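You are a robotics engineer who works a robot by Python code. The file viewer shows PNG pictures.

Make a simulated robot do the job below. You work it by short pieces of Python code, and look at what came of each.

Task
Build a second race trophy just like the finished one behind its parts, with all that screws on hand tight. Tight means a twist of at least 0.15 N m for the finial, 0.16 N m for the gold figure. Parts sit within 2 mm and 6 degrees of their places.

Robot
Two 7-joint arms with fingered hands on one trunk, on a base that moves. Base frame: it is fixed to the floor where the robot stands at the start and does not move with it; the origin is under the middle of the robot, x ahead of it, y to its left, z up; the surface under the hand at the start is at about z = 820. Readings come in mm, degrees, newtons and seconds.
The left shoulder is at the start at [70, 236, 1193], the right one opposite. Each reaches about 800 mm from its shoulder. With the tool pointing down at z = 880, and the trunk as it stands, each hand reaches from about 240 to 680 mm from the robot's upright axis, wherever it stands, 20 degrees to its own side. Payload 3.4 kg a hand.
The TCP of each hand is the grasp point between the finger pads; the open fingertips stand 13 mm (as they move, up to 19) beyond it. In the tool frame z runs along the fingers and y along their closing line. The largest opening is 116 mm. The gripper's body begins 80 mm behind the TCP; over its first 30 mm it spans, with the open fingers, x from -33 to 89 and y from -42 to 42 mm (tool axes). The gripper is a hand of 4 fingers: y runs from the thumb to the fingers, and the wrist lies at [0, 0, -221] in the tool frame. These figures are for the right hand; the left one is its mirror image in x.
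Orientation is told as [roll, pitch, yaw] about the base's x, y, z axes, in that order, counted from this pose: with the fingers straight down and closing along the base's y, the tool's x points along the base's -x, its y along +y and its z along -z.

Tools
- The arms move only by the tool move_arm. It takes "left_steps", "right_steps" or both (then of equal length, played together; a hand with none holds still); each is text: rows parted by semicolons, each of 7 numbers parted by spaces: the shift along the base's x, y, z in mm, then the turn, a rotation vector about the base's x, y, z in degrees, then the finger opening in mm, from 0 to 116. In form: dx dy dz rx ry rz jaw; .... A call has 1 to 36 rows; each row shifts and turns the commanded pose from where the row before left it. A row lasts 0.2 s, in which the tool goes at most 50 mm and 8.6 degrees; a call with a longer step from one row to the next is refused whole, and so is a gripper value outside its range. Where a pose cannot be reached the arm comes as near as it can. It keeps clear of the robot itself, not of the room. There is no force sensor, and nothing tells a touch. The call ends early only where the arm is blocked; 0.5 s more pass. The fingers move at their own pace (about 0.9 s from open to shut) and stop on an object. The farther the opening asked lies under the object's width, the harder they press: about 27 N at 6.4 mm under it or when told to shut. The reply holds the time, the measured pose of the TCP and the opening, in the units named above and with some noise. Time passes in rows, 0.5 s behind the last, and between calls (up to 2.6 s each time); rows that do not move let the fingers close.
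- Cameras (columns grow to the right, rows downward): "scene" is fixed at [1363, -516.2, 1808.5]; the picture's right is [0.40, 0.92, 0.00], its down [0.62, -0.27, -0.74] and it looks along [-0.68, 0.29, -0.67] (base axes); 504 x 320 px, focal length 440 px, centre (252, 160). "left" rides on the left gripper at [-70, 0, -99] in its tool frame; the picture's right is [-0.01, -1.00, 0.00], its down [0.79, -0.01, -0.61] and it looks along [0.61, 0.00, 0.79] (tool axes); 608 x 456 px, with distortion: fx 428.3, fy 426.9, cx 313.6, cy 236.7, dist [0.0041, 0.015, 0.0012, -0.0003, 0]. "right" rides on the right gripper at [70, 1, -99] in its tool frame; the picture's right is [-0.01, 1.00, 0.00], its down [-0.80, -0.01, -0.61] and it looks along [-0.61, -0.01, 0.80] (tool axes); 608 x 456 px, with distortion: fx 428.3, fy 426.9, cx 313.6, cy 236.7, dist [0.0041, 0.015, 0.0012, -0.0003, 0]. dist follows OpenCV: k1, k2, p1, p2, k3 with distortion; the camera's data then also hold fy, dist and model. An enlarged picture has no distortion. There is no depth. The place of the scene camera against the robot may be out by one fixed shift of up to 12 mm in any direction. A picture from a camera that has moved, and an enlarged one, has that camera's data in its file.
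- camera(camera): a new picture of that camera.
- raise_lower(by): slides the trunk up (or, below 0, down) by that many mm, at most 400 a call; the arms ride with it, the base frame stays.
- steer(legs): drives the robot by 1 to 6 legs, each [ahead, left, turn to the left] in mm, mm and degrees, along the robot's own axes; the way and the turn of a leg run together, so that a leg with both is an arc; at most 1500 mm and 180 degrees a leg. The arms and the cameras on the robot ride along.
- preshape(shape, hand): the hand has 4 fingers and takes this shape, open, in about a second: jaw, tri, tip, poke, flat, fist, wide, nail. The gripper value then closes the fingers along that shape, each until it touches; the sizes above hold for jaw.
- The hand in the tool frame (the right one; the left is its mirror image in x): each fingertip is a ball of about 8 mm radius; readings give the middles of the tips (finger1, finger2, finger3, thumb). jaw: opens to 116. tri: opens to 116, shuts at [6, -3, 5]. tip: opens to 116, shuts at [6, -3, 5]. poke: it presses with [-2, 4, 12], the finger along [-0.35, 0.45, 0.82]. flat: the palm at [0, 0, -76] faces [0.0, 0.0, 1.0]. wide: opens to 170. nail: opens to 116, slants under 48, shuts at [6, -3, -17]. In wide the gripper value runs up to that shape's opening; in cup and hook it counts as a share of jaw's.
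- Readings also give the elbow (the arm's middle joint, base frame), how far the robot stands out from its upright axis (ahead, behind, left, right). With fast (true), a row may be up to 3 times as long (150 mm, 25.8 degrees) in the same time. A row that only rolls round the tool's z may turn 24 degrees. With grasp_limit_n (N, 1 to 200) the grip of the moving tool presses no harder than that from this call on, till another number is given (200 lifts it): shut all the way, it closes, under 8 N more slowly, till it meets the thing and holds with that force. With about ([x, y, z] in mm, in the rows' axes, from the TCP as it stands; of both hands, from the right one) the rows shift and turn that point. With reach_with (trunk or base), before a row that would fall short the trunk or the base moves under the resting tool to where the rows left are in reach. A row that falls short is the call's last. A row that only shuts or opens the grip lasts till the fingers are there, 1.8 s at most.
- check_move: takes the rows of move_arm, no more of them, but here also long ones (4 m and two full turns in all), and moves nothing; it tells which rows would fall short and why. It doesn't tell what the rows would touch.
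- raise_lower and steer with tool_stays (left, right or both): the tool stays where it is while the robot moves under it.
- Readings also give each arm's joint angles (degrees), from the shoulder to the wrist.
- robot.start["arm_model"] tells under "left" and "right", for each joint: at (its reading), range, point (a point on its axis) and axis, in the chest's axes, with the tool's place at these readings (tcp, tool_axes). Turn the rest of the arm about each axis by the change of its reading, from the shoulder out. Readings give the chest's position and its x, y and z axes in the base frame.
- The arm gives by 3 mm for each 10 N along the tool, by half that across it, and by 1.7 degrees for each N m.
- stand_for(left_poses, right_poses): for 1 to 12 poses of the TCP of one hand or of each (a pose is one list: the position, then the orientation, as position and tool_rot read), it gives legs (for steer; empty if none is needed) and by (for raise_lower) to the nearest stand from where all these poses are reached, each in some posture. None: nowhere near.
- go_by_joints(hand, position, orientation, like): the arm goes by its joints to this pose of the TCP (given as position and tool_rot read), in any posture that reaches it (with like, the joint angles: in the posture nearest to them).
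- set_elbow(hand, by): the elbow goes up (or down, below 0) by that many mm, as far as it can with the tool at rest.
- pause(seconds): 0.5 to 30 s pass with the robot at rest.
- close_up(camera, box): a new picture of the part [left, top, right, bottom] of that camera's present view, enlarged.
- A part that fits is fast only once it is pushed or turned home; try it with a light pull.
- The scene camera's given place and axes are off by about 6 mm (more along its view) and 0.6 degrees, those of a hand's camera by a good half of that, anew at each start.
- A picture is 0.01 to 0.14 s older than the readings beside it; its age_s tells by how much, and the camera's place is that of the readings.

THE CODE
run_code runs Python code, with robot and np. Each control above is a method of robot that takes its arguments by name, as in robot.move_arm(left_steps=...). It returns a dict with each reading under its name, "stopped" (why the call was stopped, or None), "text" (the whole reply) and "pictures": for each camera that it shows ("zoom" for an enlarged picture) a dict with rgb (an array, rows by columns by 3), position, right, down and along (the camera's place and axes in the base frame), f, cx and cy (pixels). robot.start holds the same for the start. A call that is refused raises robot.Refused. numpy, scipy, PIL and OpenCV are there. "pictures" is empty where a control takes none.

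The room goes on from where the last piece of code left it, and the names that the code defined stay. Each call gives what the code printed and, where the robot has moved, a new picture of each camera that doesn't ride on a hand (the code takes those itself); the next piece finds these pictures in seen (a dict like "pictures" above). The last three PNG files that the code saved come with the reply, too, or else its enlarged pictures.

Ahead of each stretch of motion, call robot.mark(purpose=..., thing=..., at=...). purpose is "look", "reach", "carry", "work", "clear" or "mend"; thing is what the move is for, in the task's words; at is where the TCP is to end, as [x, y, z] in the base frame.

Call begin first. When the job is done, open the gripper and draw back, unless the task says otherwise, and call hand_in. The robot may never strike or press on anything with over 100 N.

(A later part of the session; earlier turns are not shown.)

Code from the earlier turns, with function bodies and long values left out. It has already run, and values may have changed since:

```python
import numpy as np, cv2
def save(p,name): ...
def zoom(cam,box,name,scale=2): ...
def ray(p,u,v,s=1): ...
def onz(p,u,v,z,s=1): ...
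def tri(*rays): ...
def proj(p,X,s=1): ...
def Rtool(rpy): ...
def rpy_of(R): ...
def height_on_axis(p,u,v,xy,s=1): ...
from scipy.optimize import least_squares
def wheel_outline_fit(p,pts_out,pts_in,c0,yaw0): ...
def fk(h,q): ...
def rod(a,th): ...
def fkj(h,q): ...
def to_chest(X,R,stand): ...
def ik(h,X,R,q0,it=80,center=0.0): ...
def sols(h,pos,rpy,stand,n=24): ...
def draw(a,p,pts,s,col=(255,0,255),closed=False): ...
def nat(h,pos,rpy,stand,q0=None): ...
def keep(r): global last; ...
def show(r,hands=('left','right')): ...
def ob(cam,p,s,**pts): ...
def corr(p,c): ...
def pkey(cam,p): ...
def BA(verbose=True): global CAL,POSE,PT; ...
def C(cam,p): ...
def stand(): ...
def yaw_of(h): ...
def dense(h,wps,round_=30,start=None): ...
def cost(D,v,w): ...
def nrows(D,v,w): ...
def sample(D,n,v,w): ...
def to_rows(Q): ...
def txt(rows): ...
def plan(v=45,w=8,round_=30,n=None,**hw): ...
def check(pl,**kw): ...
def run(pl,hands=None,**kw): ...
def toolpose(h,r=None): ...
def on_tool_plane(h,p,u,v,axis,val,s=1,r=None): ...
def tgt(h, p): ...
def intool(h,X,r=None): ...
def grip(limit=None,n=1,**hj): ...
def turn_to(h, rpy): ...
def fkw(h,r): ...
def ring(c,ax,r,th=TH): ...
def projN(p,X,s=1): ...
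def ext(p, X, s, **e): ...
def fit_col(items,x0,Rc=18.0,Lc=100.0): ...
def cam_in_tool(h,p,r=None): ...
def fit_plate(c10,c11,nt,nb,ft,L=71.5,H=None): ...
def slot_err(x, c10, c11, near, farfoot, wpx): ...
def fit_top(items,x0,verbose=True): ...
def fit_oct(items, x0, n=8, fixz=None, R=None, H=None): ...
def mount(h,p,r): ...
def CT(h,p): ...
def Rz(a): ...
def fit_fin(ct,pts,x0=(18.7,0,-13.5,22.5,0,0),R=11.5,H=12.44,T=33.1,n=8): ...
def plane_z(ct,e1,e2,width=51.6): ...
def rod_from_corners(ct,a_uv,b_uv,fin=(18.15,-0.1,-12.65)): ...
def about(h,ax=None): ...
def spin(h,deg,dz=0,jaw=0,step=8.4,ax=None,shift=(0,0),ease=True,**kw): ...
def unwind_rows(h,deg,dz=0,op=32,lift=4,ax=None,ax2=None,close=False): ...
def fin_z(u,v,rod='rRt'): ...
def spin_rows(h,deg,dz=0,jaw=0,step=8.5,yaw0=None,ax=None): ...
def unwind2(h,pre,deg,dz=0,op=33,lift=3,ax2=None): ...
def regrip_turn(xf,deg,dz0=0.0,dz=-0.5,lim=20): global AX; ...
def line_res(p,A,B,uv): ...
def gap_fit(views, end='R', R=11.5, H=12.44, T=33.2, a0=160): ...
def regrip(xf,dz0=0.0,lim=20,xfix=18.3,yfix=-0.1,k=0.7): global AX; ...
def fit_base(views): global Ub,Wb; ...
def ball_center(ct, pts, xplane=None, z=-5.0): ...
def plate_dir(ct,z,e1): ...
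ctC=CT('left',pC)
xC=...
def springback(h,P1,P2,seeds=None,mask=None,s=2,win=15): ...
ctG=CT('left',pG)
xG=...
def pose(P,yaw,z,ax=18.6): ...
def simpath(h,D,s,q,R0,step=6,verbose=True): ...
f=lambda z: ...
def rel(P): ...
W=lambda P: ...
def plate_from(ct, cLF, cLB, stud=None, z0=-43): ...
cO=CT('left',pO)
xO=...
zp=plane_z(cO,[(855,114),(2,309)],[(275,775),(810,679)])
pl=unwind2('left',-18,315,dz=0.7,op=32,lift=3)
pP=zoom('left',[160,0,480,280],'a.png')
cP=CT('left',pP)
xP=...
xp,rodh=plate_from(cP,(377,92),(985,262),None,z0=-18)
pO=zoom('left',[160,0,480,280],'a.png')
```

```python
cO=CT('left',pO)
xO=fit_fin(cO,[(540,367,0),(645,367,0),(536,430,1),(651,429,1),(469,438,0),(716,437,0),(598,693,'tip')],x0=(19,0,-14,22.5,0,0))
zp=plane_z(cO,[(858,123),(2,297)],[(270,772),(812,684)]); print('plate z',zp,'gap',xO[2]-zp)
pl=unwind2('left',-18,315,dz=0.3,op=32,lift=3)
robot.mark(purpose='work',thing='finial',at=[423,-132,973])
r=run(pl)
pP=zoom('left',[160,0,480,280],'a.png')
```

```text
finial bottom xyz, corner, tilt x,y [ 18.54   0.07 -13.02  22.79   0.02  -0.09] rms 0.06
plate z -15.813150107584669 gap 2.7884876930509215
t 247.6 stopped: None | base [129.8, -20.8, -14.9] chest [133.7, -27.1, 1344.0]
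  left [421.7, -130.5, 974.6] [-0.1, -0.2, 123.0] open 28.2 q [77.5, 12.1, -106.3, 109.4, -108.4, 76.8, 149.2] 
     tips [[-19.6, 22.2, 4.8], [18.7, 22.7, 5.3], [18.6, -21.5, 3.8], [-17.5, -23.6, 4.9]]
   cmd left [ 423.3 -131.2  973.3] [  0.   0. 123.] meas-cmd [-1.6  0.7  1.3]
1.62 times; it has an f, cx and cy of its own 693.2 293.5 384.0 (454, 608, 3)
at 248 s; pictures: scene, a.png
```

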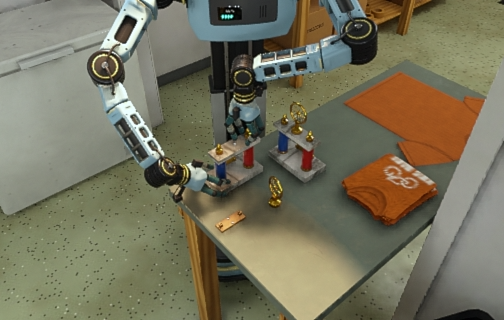

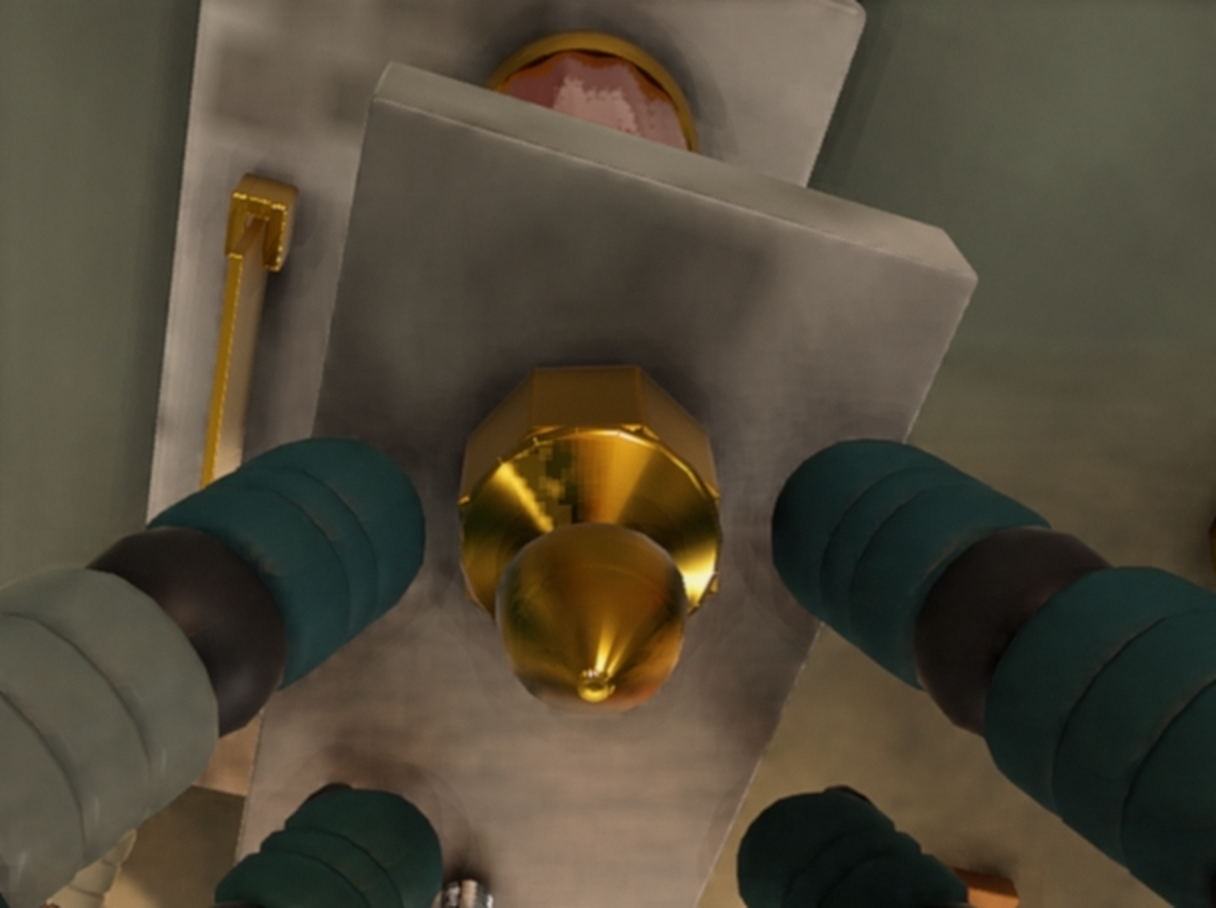

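```python
cP=CT('left',pP)
xP=fit_fin(cP,[(535,367,0),(638,366,0),(529,427,1),(643,425,1),(457,503,1),(720,499,1),(717,591,1),(595,685,'tip')],x0=(19,0,-14,22.5,0,0))
xp,rodh=plate_from(cP,(373,97),(978,278),None,z0=-18); print('rod in hand',rodh.round(2),'gap',xP[2]-xp[2])
print('seated R: C',xC[2]-plane_z(ctC,[(983,213),(463,1)],[(385,583),(728,686)]),' G',xG[2]-plane_z(ctG,[(928,116),(2,32)],[(810,652),(290,617)]))
def fix_fin(ct,pts,xy):
    def res(x):
        out=[]
        for u,v,lv in pts:
            if lv=='tip': X=np.array([[0,0,33.1]])
            else: a=np.radians(x[1])+np.arange(8)*np.pi/4; X=np.c_[11.5*np.cos(a),11.5*np.sin(a),np.full(8,lv*12.44)]
            uv,z=projN(ct,X+[xy[0],xy[1],x[0]],2); i=np.argmin(np.linalg.norm(uv-[u,v],axis=1)); out+=list((uv[i]-[u,v])/2/ct['f']*z[i])
        return out
    return least_squares(res,[-14,22.5]).x
print('gap with finial on the rod axis',fix_fin(cP,[(535,367,0),(638,366,0),(529,427,1),(643,425,1),(457,503,1),(720,499,1),(717,591,1),(595,685,'tip')],rodh)[0]-xp[2])
```

```text
finial bottom xyz, corner, tilt x,y [ 17.91   0.45 -14.73  23.68   0.24   0.2 ] rms 0.092
plate [ -34.79   14.05  -17.89 -105.72] rms 0.0
rod in hand [17.26  0.39 -5.69] gap 3.1664832458979095
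seated R: C 0.28392524777691364  G 0.8329064257128493
gap with finial on the rod axis 1.7538204539081441
at 248 s; pictures: none, as the robot has not moved
```

```python
xq=xP.copy(); xq[0]=17.9
regrip(xq,dz0=-0.5,lim=20); AX=np.array([18.9,0,0])
r=spin('left',-300,dz=-0.6,jaw=0)
pO=zoom('left',[160,0,480,280],'a.png')
```

```text
t 249.5 stopped: None | base [129.8, -20.8, -14.9] chest [134.0, -27.1, 1344.0]
  left [422.2, -130.5, 974.2] [-0.1, -0.2, 124.0] open 11.2 q [77.4, 12.1, -106.2, 109.3, -108.4, 76.9, 150.0] 
     tips [[-19.6, 17.8, 3.8], [19.0, 5.4, 4.4], [19.1, -6.9, 5.0], [-17.5, -16.8, 4.0]]
   cmd left [ 423.4 -131.4  972.8] [  0.    0.  124.2] meas-cmd [-1.2  0.9  1.4]
t 258.2 stopped: None | base [129.8, -20.8, -14.9] chest [135.6, -27.0, 1344.8]
  left [429.5, -113.8, 974.1] [-0.3, 0.2, -175.8] open 11.9 q [98.5, 5.7, -124.5, 111.8, -95.0, 55.9, -145.8] 
     tips [[-19.2, 15.0, 3.7], [18.6, 5.0, 3.6], [18.8, -4.8, 3.2], [-17.9, -15.0, 2.2]]
   cmd [ 431.7 -114.4  972.2] [   0.     0.  -175.8] meas-cmd [-2.2  0.6  1.9]
1.62 times; it has an f, cx and cy of its own 693.2 293.5 384.0 (454, 608, 3)
at 258 s; pictures: scene, a.png
```

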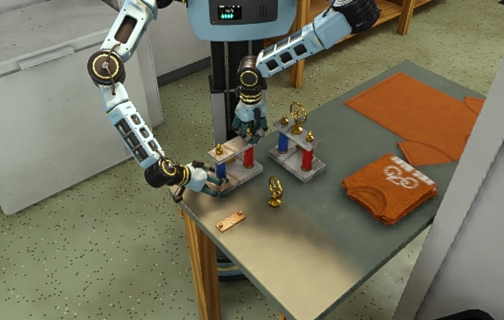

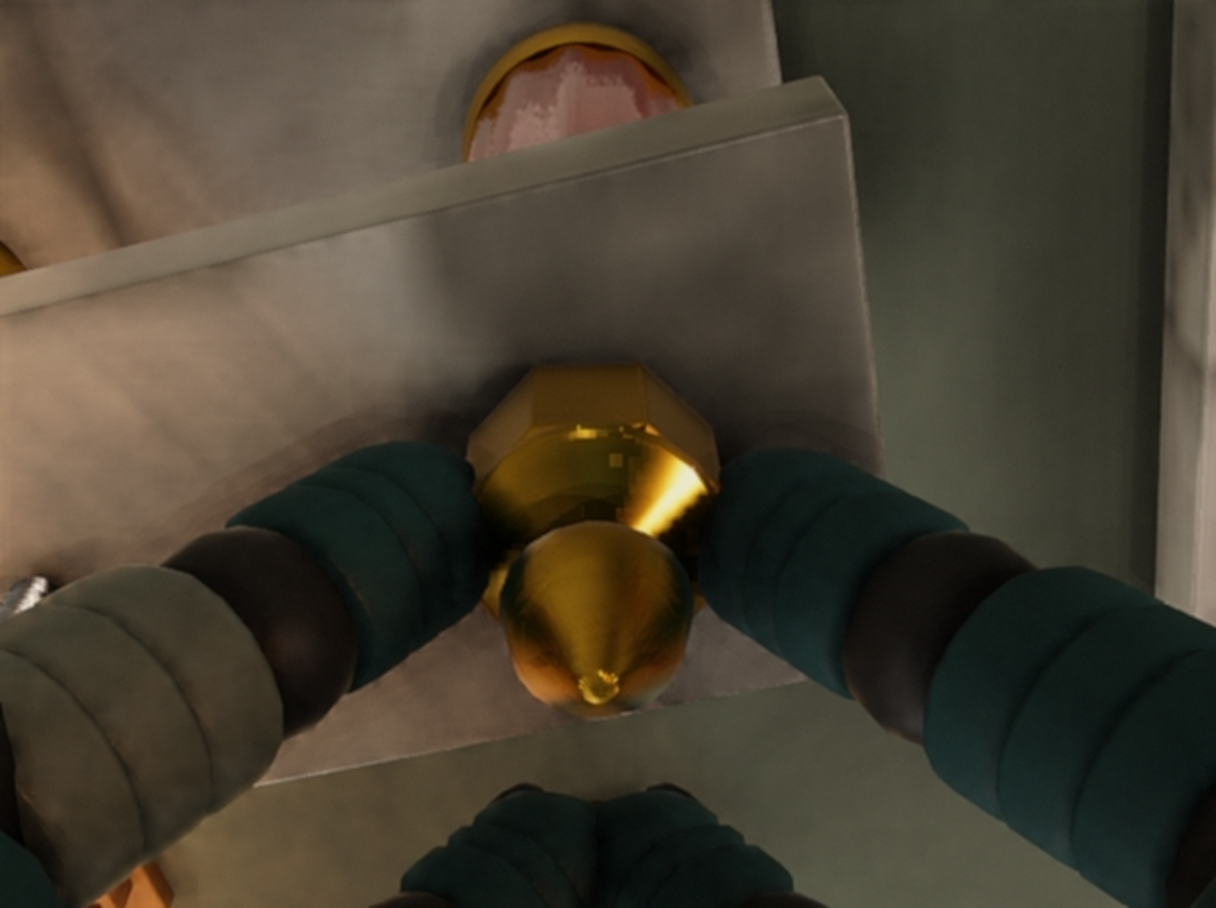

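```python
pO2=zoom('left',[240,20,420,155],'b.png')
pl=unwind2('left',-18,315,dz=0.3,op=32,lift=3)
robot.mark(purpose='work',thing='finial',at=[423,-132,972])
r=run(pl)
pP=zoom('left',[160,0,480,280],'a.png')
pP2=zoom('left',[240,20,440,170],'c.png')
```

```text
3.36 times; it has an f, cx and cy of its own 1438.2 248.8 729.7 (454, 608, 3)
t 264.7 stopped: None | base [129.8, -20.8, -14.9] chest [135.3, -27.7, 1343.6]
  left [421.9, -132.8, 976.1] [-0.3, 0.0, 121.2] open 27.7 q [82.0, 10.4, -110.0, 109.3, -105.3, 72.9, 148.8] 
     tips [[-19.1, 22.1, 5.7], [19.3, 22.0, 4.1], [18.5, -21.9, 4.8], [-18.4, -22.7, 4.0]]
   cmd left [ 422.6 -131.9  972.5] [  0.    0.  121.2] meas-cmd [-0.7 -0.9  3.6]
1.62 times; it has an f, cx and cy of its own 693.2 293.5 384.0 (454, 608, 3)
3.02 times; it has an f, cx and cy of its own 1294.0 224.1 656.5 (454, 608, 3)
at 265 s; pictures: scene, b.png, a.png, c.png
```

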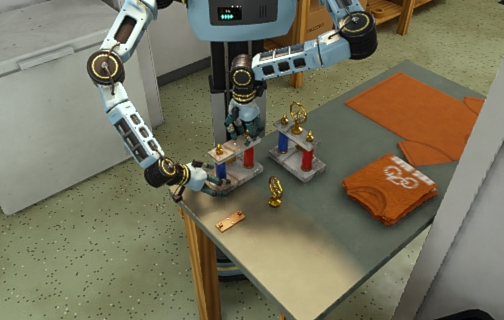

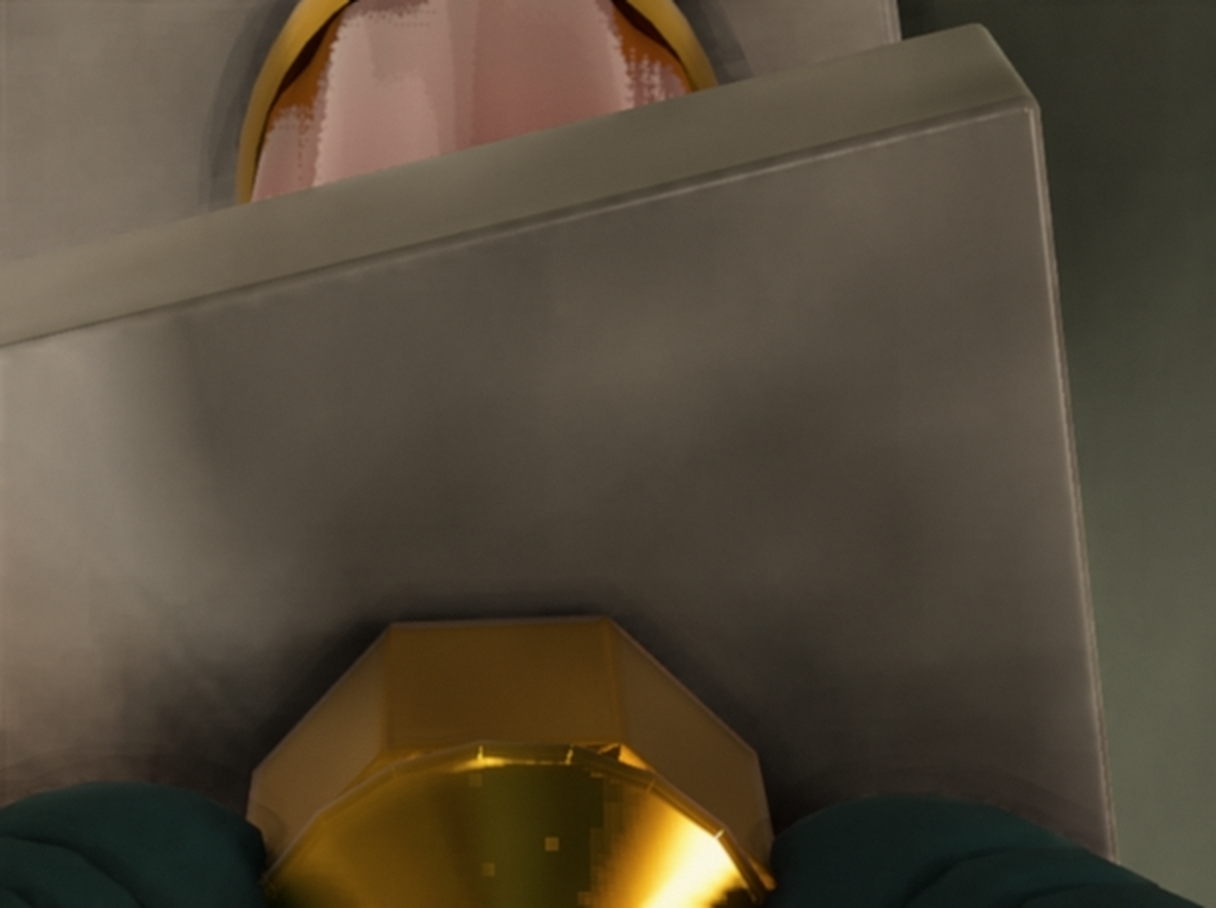

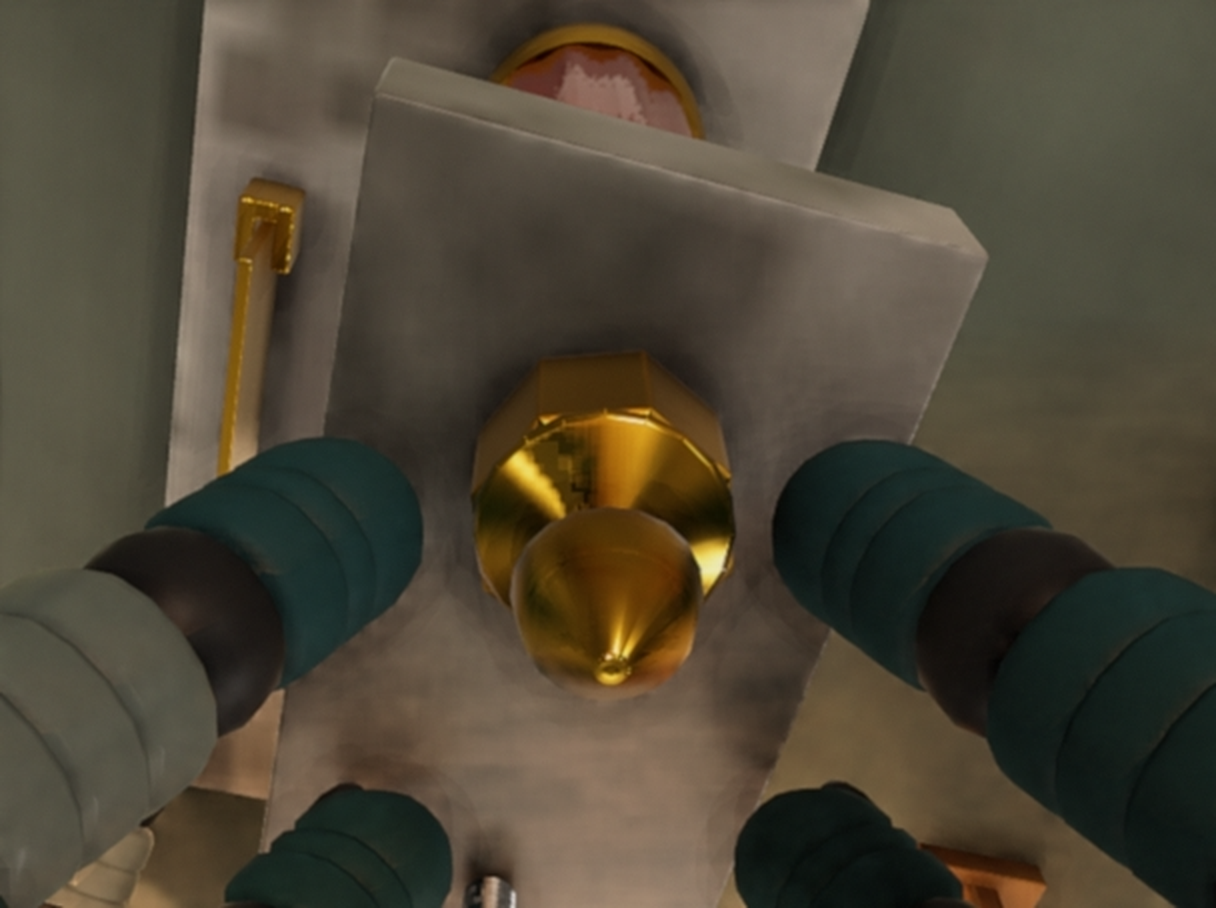

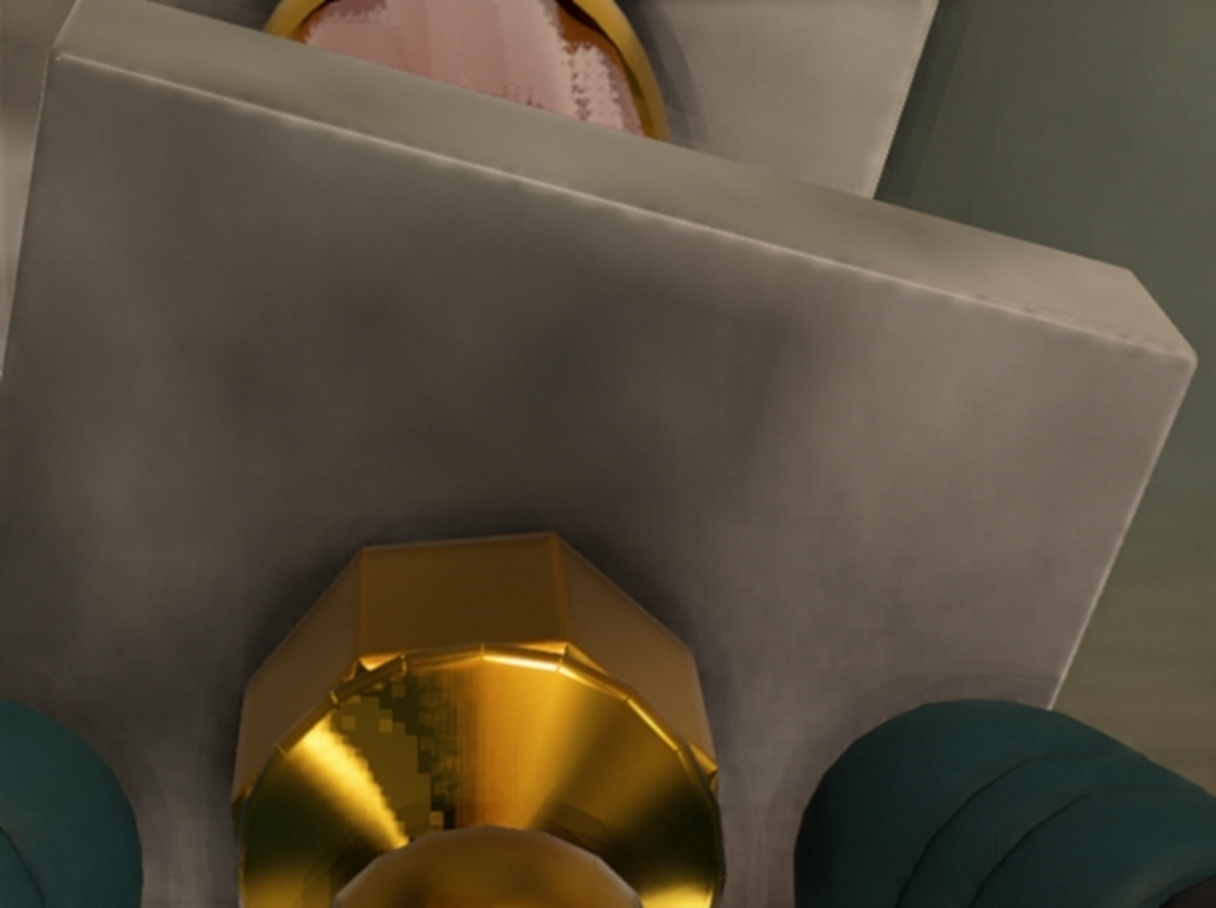

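```python
cP=CT('left',pP); ptsP=[(541,359,0),(644,351,0),(539,417,1),(651,408,1),(471,496,1),(731,477,1),(733,568,1),(612,668,'tip')]
xP=fit_fin(cP,ptsP,x0=(19,0,-14,22.5,0,0))
xp,rodh=plate_from(cP,(375,93),(988,258),None,z0=-18); print('rod in hand',rodh.round(2),'gap',xP[2]-xp[2],'on axis',fix_fin(cP,ptsP,rodh)[0]-xp[2])
cP2=CT('left',pP2); pts2=[(362,547,0),(555,532,0),(246,689,0),(692,649,0),(359,656,1),(568,641,1),(231,804,1),(718,772,1)]
x2=fit_fin(cP2,pts2,x0=(19,0,-14,22.5,0,0))
xp2,rodh2=plate_from(cP2,(52,53),(1197,360),None,z0=-18); print('rod in hand',rodh2.round(2),'gap',x2[2]-xp2[2],'on axis',fix_fin(cP2,pts2,rodh2)[0]-xp2[2])
```

```text
finial bottom xyz, corner, tilt x,y [ 18.29  -0.77 -16.69  27.17   0.43  -0.09] rms 0.069
plate [ -34.38   11.56  -17.88 -104.14] rms 0.0
rod in hand [18.02 -0.66 -5.68] gap 1.1876747479801075 on axis 0.6788182542265879
finial bottom xyz, corner, tilt x,y [ 18.68  -0.75 -15.87  27.     0.33  -0.29] rms 0.078
plate [ -34.37   11.5   -17.85 -104.09] rms 0.0
rod in hand [18.04 -0.68 -5.65] gap 1.9870609249059505 on axis 0.646248869147648
at 265 s; pictures: none, as the robot has not moved
```

```python
xq=xP.copy(); xq[0]=18.1
regrip(xq,dz0=-2.4,lim=22); AX=np.array([18.9,0,0])
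r=spin('left',-160,dz=-0.3,jaw=0)
pO=zoom('left',[160,0,480,280],'a.png')
```

```text
t 266.5 stopped: None | base [129.8, -20.8, -14.9] chest [135.8, -27.5, 1343.6]
  left [423.4, -130.1, 970.9] [-0.1, -0.1, 125.5] open 10.7 q [81.3, 10.9, -109.9, 109.1, -105.9, 73.0, 152.7] 
     tips [[-19.0, 15.5, 3.6], [19.3, 4.4, 3.8], [18.8, -4.6, 3.6], [-17.5, -15.7, 3.9]]
   cmd left [ 424.3 -131.   970.1] [  0.    0.  125.8] meas-cmd [-0.9  0.9  0.8]
t 271.2 stopped: None | base [129.8, -20.8, -14.9] chest [135.2, -27.6, 1343.6]
  left [394.8, -105.5, 971.5] [0.3, 0.2, -34.1] open 10.4 q [93.7, 7.0, -121.3, 117.0, -101.6, 61.2, 2.9] 
     tips [[-19.0, 15.5, 3.6], [19.3, 4.4, 3.8], [18.8, -4.6, 3.6], [-17.5, -15.7, 3.9]]
   cmd [ 397.6 -105.1  969.8] [  0.    0.  -34.2] meas-cmd [-2.8 -0.4  1.7]
1.62 times; it has an f, cx and cy of its own 693.2 293.5 384.0 (454, 608, 3)
at 271 s; pictures: scene, a.png
```

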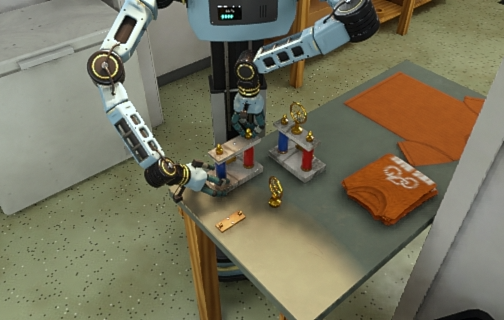

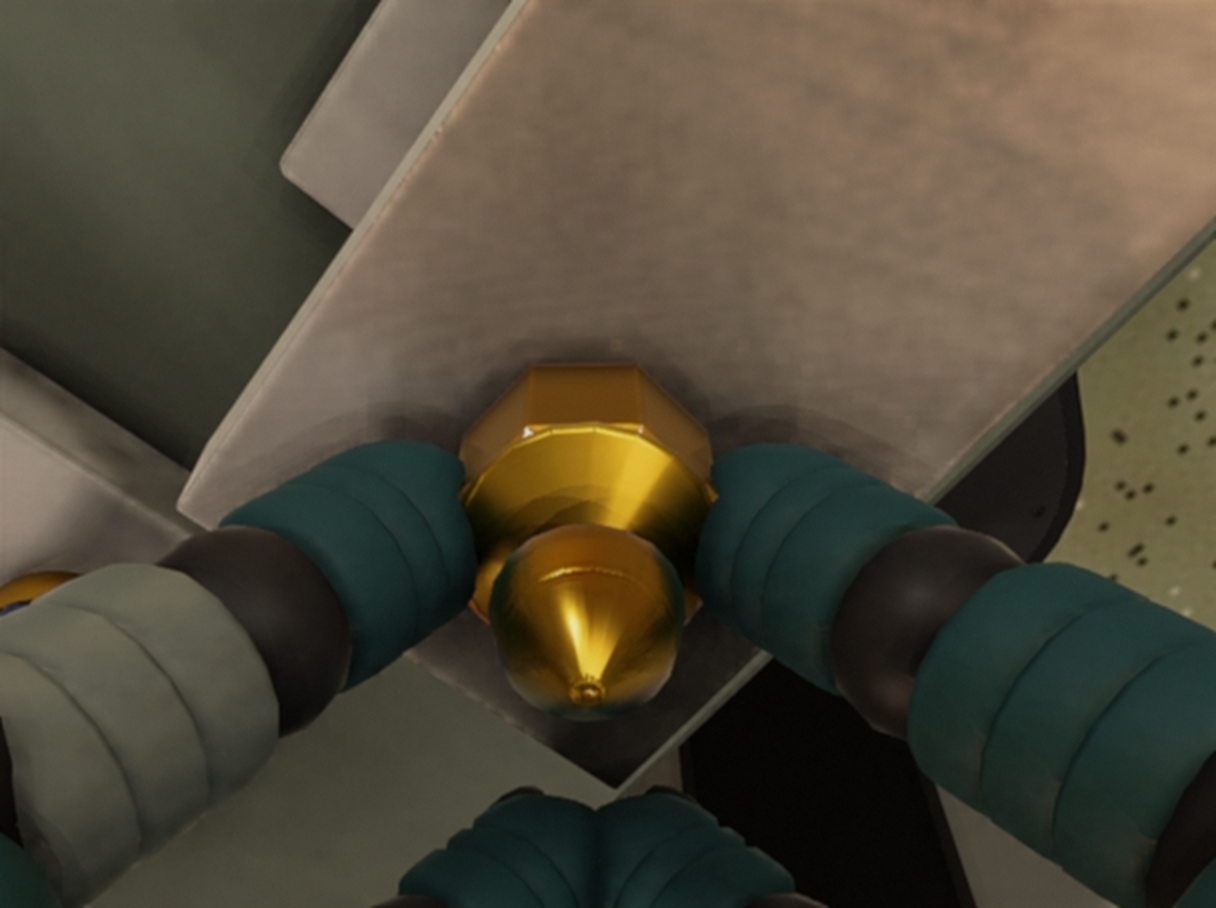

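```python
cO=CT('left',pO); ptsO=[(531,366,0),(637,366,0),(527,428,1),(641,428,1),(463,435,0),(708,437,0),(458,496,1),(717,497,1),(588,691,'tip')]
xO=fit_fin(cO,ptsO,x0=(19,0,-14,22.5,0,0))
xp,rodh=plate_from(cO,(614,788),(177,508),None,z0=-15); print('rod in hand',rodh.round(2),'gap',xO[2]-xp[2],'on axis',fix_fin(cO,ptsO,rodh)[0]-xp[2])
```

```text
finial bottom xyz, corner, tilt x,y [ 18.05   0.73 -14.74  22.53  -0.04  -0.52] rms 0.154
plate [ 61.21 -32.38 -15.02  51.11] rms 0.0
rod in hand [18.74  0.65 -2.82] gap 0.27720315224826386 on axis 1.966749719865195
at 271 s; pictures: none, as the robot has not moved
```

```python
AX=np.array([18.7,0.4,0])
r=spin('left',-70,dz=-0.1,jaw=0)
pO=zoom('left',[160,0,480,280],'a.png')
```

```text
t 273.8 stopped: None | base [129.8, -20.9, -14.9] chest [134.7, -28.0, 1344.6]
  left [416.1, -97.4, 970.9] [-0.2, 0.1, -104.2] open 10.3 q [98.5, 7.6, -125.5, 116.6, -98.2, 55.7, -70.5] 
     tips [[-19.0, 15.5, 3.6], [19.3, 4.4, 3.8], [18.8, -4.6, 3.6], [-17.5, -15.7, 3.9]]
   cmd [417.5 -97.  969.7] [   0.     0.  -104.2] meas-cmd [-1.4 -0.4  1.2]
1.62 times; it has an f, cx and cy of its own 693.2 293.5 384.0 (454, 608, 3)
at 274 s; pictures: scene, a.png
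```

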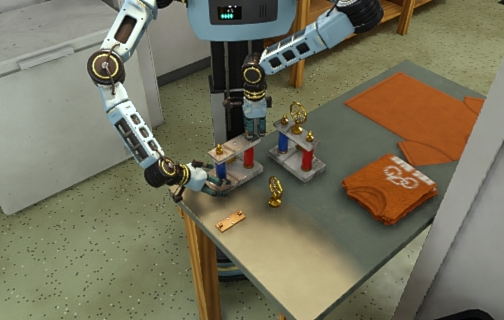

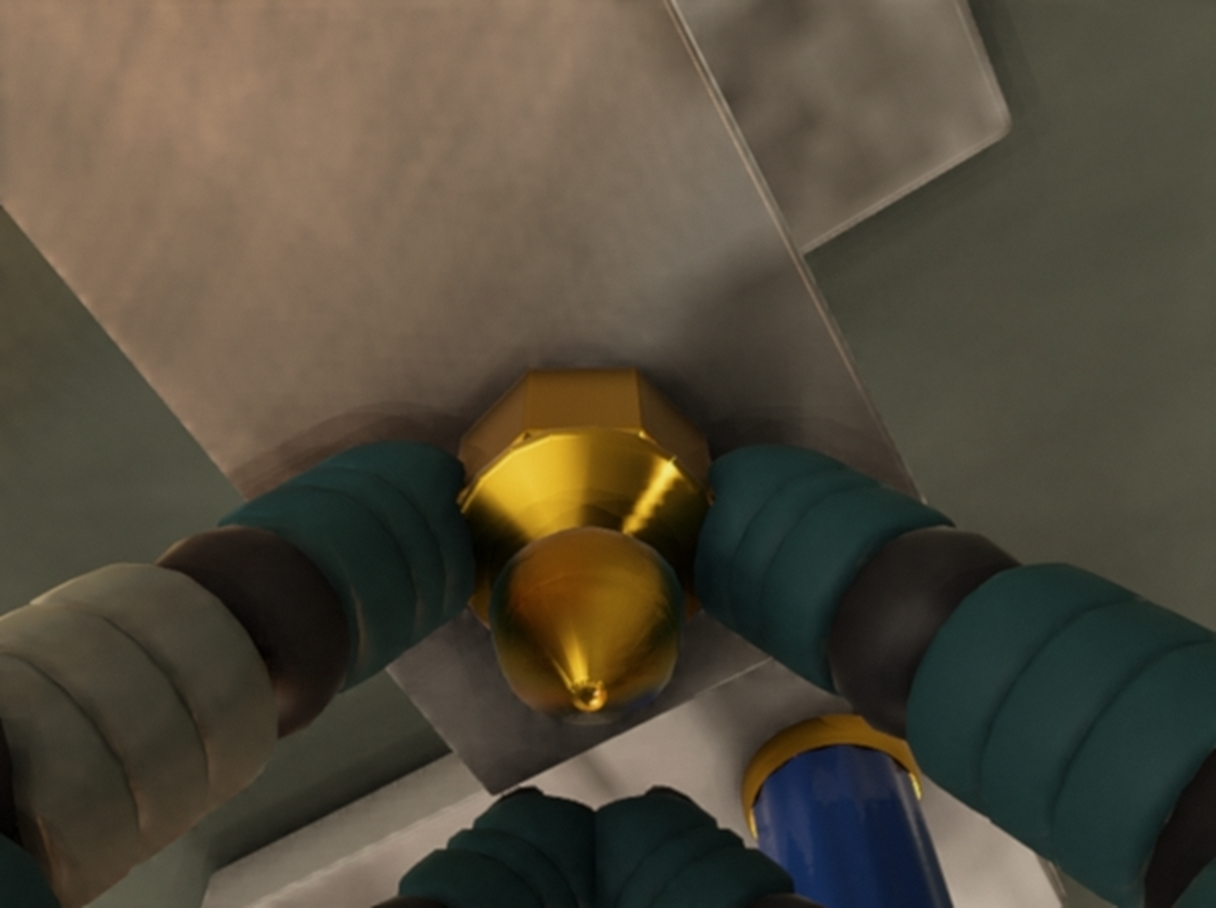

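```python
r=spin('left',-45,dz=0,jaw=0)
pO=zoom('left',[160,0,480,280],'a.png')
```

```text
t 275.9 stopped: None | base [129.8, -20.8, -14.9] chest [134.5, -27.9, 1344.5]
  left [427.0, -104.4, 972.2] [-0.2, 0.3, -149.4] open 10.3 q [99.5, 6.4, -126.0, 113.6, -95.4, 54.6, -118.5] 
     tips [[-19.0, 15.5, 3.6], [19.3, 4.4, 3.8], [18.8, -4.6, 3.6], [-17.5, -15.7, 3.9]]
   cmd [ 429.2 -105.3  969.7] [   0.     0.  -149.2] meas-cmd [-2.2  0.9  2.5]
1.62 times; it has an f, cx and cy of its own 693.2 293.5 384.0 (454, 608, 3)
at 276 s; pictures: scene, a.png
```

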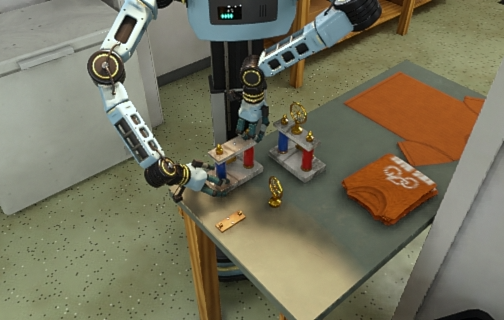

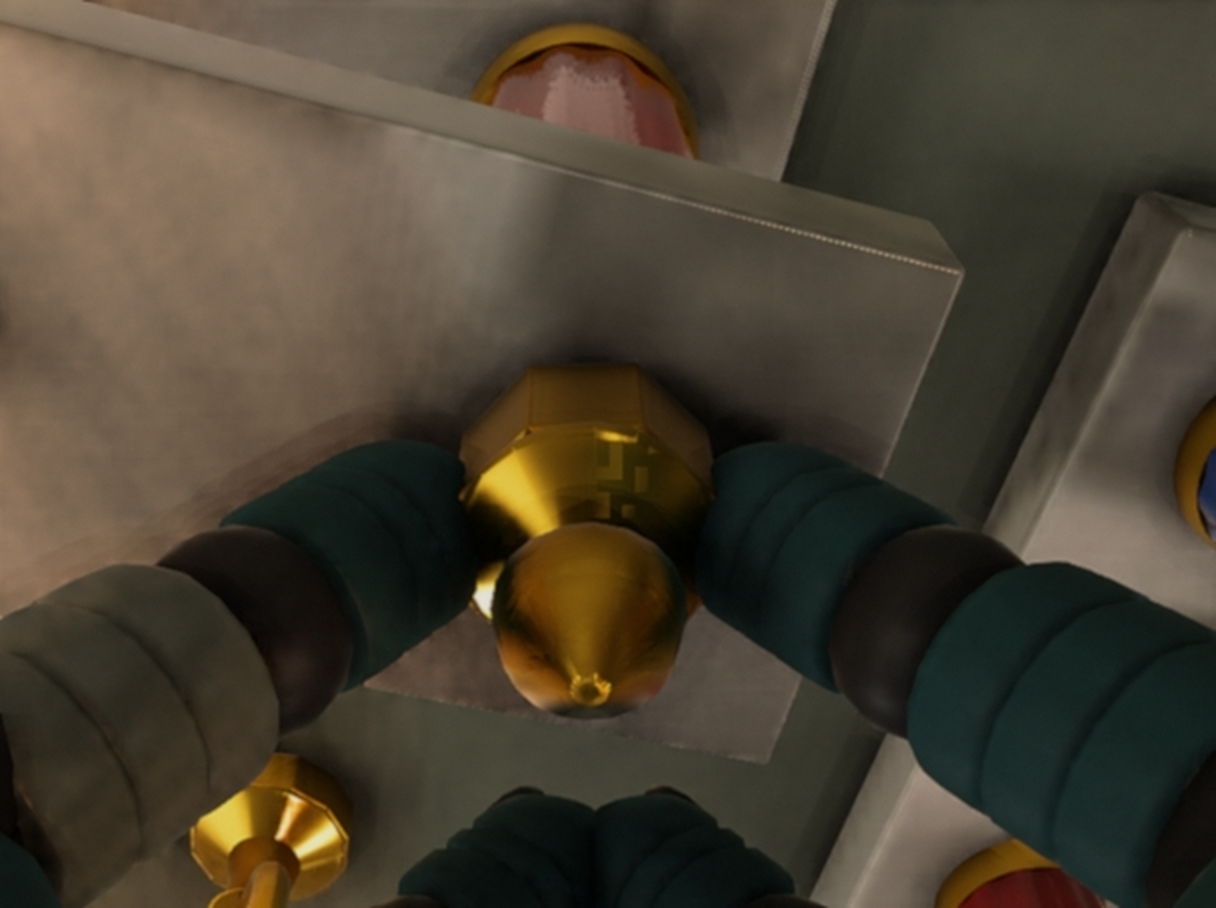

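```python
cO=CT('left',pO); ptsO=[(531,366,0),(637,365,0),(527,427,1),(641,427,1),(463,435,0),(708,435,0),(458,496,1),(590,689,'tip')]
xO=fit_fin(cO,ptsO,x0=(19,0,-14,22.5,0,0))
xp,rodh=plate_from(cO,(963,271),(768,764),None,z0=-15); print('rod in hand',rodh.round(2),'gap',xO[2]-xp[2],'on axis',fix_fin(cO,ptsO,rodh)[0]-xp[2])
r=spin('left',-42,dz=0,jaw=0)
pO=zoom('left',[160,0,480,280],'a.png')
```

```text
finial bottom xyz, corner, tilt x,y [ 18.1    0.72 -14.69  22.62   0.15  -0.42] rms 0.142
plate [ 29.96  53.53 -14.35 166.72] rms 0.0
rod in hand [18.52  0.95 -2.15] gap -0.3486427355918291 on axis 0.7655829715630968
t 278.6 stopped: None | base [129.8, -20.8, -14.9] chest [135.1, -28.1, 1345.9]
  left [430.1, -118.8, 972.4] [-0.1, 0.0, 169.0] open 10.3 q [99.9, 3.8, -126.0, 110.8, -93.4, 53.6, -161.0] 
     tips [[-19.0, 15.5, 3.6], [19.3, 4.4, 3.8], [18.8, -4.6, 3.6], [-17.5, -15.7, 3.9]]
   cmd [ 431.7 -118.5  969.7] [  0.    0.  168.8] meas-cmd [-1.6 -0.3  2.7]
1.62 times; it has an f, cx and cy of its own 693.2 293.5 384.0 (454, 608, 3)
at 279 s; pictures: scene, a.png
```

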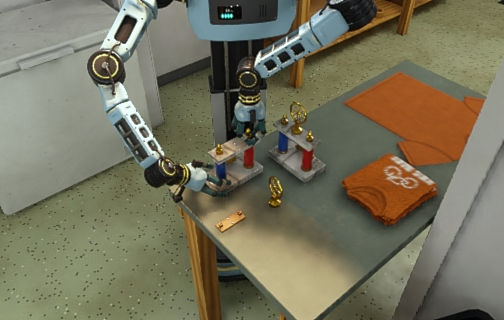

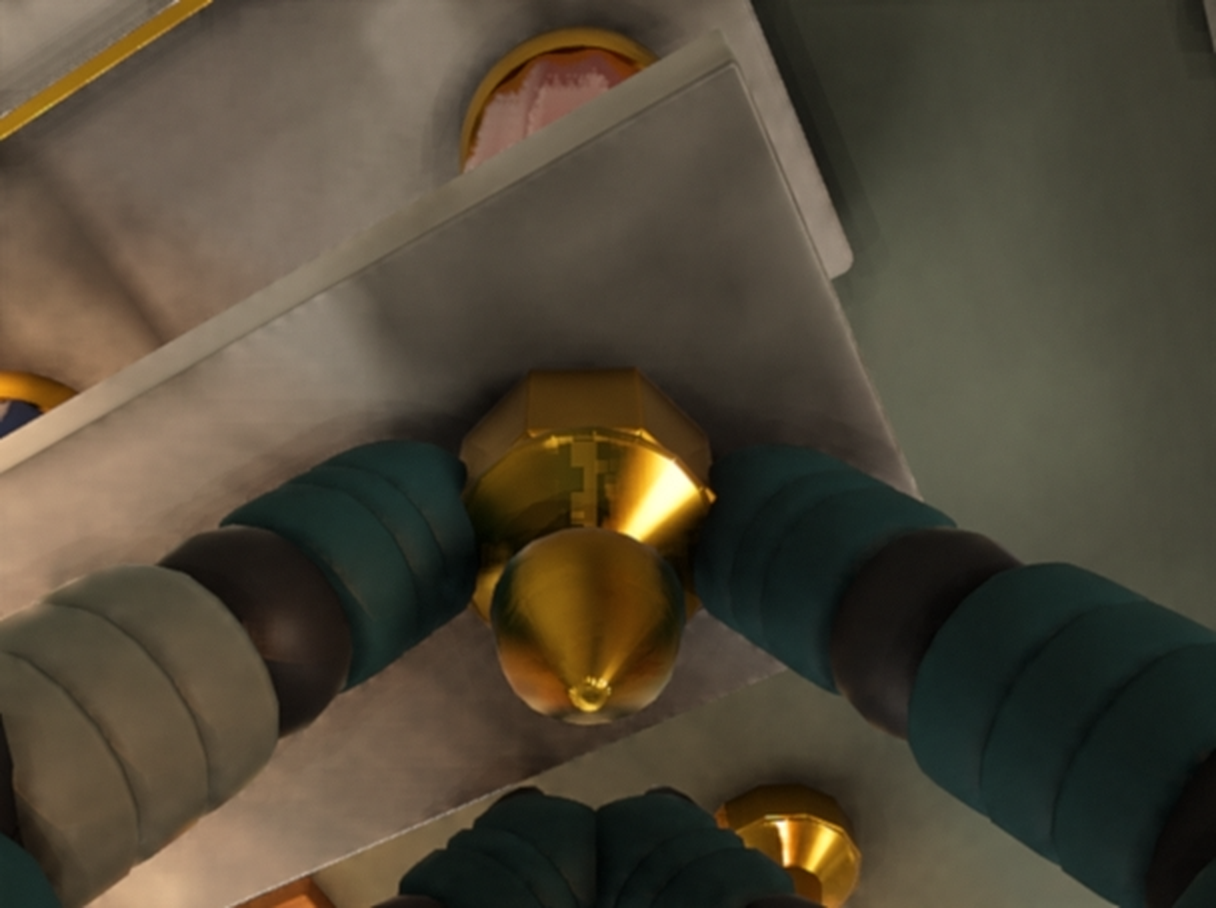

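```python
pl=unwind2('left',0,315,dz=0.0,op=32,lift=3,ax2=np.array([18.9,0,0])); AX=np.array([18.9,0,0])
robot.mark(purpose='work',thing='finial',at=[423,-132,970])
r=run(pl)
pP=zoom('left',[160,0,480,280],'a.png')
```

```text
t 284.4 stopped: None | base [129.8, -20.8, -14.9] chest [134.0, -28.1, 1341.0]
  left [422.9, -132.6, 973.2] [0.3, -0.1, 123.9] open 28.1 q [85.5, 9.5, -112.8, 109.1, -102.5, 69.2, 151.7] 
     tips [[-19.5, 23.0, 4.4], [18.4, 22.6, 5.3], [19.1, -23.4, 5.2], [-18.0, -23.1, 5.5]]
   cmd left [ 423.8 -130.9  969.7] [  0.    0.  123.8] meas-cmd [-0.9 -1.7  3.5]
1.62 times; it has an f, cx and cy of its own 693.2 293.5 384.0 (454, 608, 3)
at 284 s; pictures: scene, a.png
```

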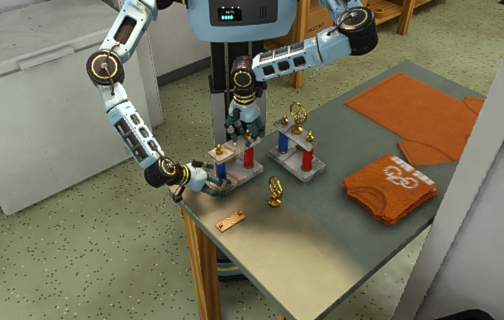

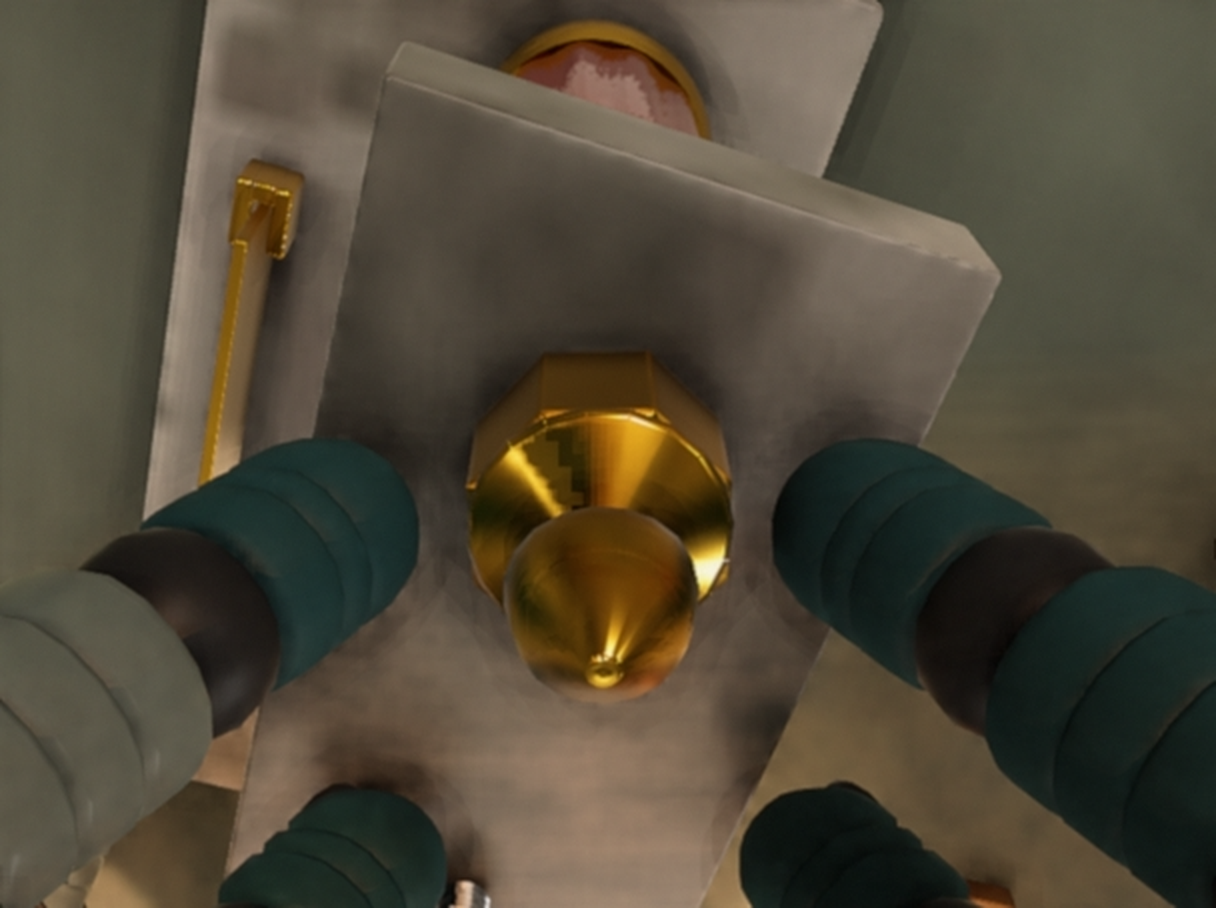

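```python
cP=CT('left',pP); ptsP=[(545,353,0),(648,352,0),(540,411,1),(655,409,1),(467,488,1),(732,483,1),(729,573,1),(604,670,'tip')]
xP=fit_fin(cP,ptsP,x0=(19,0,-14,22.5,0,0))
xp,rodh=plate_from(cP,(387,75),(1001,278),None,z0=-18); print('rod in hand',rodh.round(2),'gap',xP[2]-xp[2],'on axis',fix_fin(cP,ptsP,rodh)[0]-xp[2])
```

```text
finial bottom xyz, corner, tilt x,y [ 18.99  -0.59 -15.43  24.36  -0.28  -0.11] rms 0.108
plate [ -32.81   14.59  -15.36 -107.14] rms 0.0
rod in hand [18.88 -0.36 -3.16] gap -0.0658132226229462 on axis -0.23903858682118084
at 284 s; pictures: none, as the robot has not moved
```

```python
xq=xP.copy(); xq[0]=18.7
regrip(xq,dz0=-0.3,lim=22); AX=np.array([18.9,0,0])
r=spin('left',-50,dz=0,jaw=0)
pO=zoom('left',[160,0,480,280],'a.png')
```

```text
t 287.1 stopped: None | base [129.8, -20.8, -14.9] chest [135.1, -27.8, 1345.3]
  left [423.0, -130.8, 972.0] [0.4, -0.1, 125.3] open 13.6 q [85.3, 9.3, -113.7, 108.8, -103.0, 68.4, 153.3] 
     tips [[-18.9, 15.7, 4.0], [19.3, 5.0, 2.7], [18.5, -5.8, 2.4], [-18.0, -14.3, 2.9]]
   cmd left [ 424.5 -130.2  969.4] [  0.    0.  125.7] meas-cmd [-1.5 -0.6  2.6]
t 290.1 stopped: None | base [129.8, -20.8, -14.9] chest [136.1, -27.3, 1345.5]
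  left [407.5, -134.0, 972.2] [0.4, 0.1, 75.9] open 13.5 q [87.4, 6.6, -115.6, 109.9, -102.0, 66.4, 107.3] 
     tips [[-18.9, 15.7, 4.0], [19.3, 5.0, 2.7], [18.5, -5.8, 2.4], [-18.6, -15.0, 3.3]]
   cmd [ 408.8 -133.2  969.4] [ 0.   0.  75.7] meas-cmd [-1.3 -0.8  2.8]
1.62 times; it has an f, cx and cy of its own 693.2 293.5 384.0 (454, 608, 3)
at 290 s; pictures: scene, a.png
```

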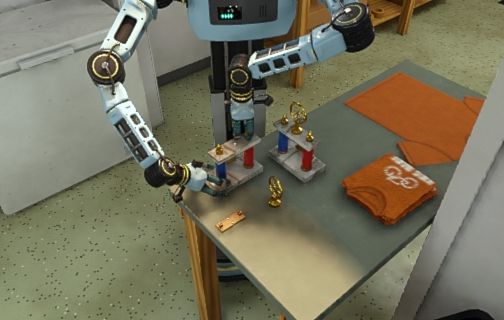

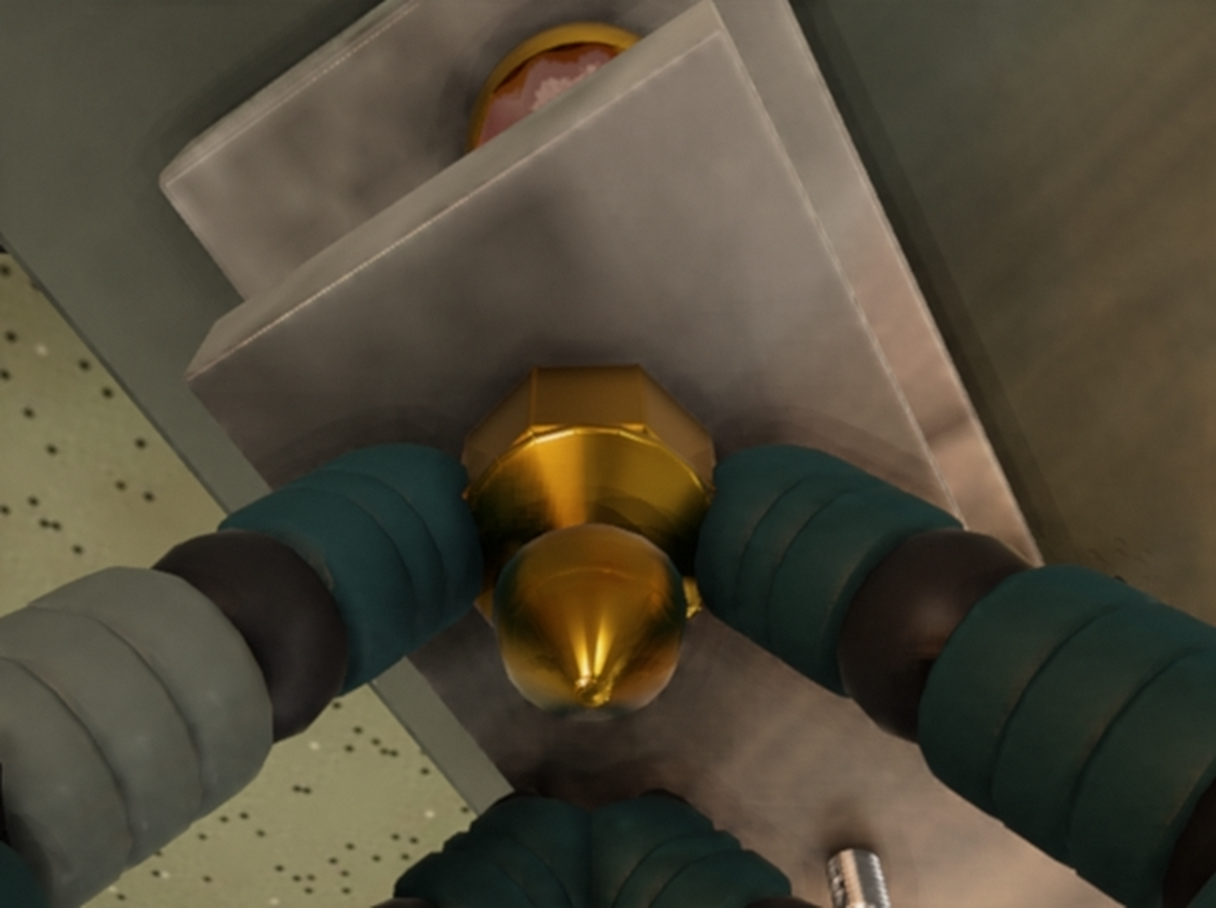

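```python
r=spin('left',-50,dz=-0.1,jaw=0)
pO=zoom('left',[160,0,480,280],'a.png')
```

```text
t 292.1 stopped: None | base [129.8, -20.8, -14.9] chest [135.9, -27.7, 1342.3]
  left [394.5, -122.4, 971.7] [0.0, 0.0, 25.6] open 13.5 q [91.4, 5.3, -118.8, 113.8, -101.2, 63.3, 61.5] 
     tips [[-19.1, 14.9, 4.2], [19.3, 5.0, 2.7], [18.5, -5.8, 2.4], [-18.6, -15.0, 3.3]]
   cmd [ 396.4 -123.   969.3] [ 0.   0.  25.7] meas-cmd [-1.9  0.6  2.4]
1.62 times; it has an f, cx and cy of its own 693.2 293.5 384.0 (454, 608, 3)
at 292 s; pictures: scene, a.png
```

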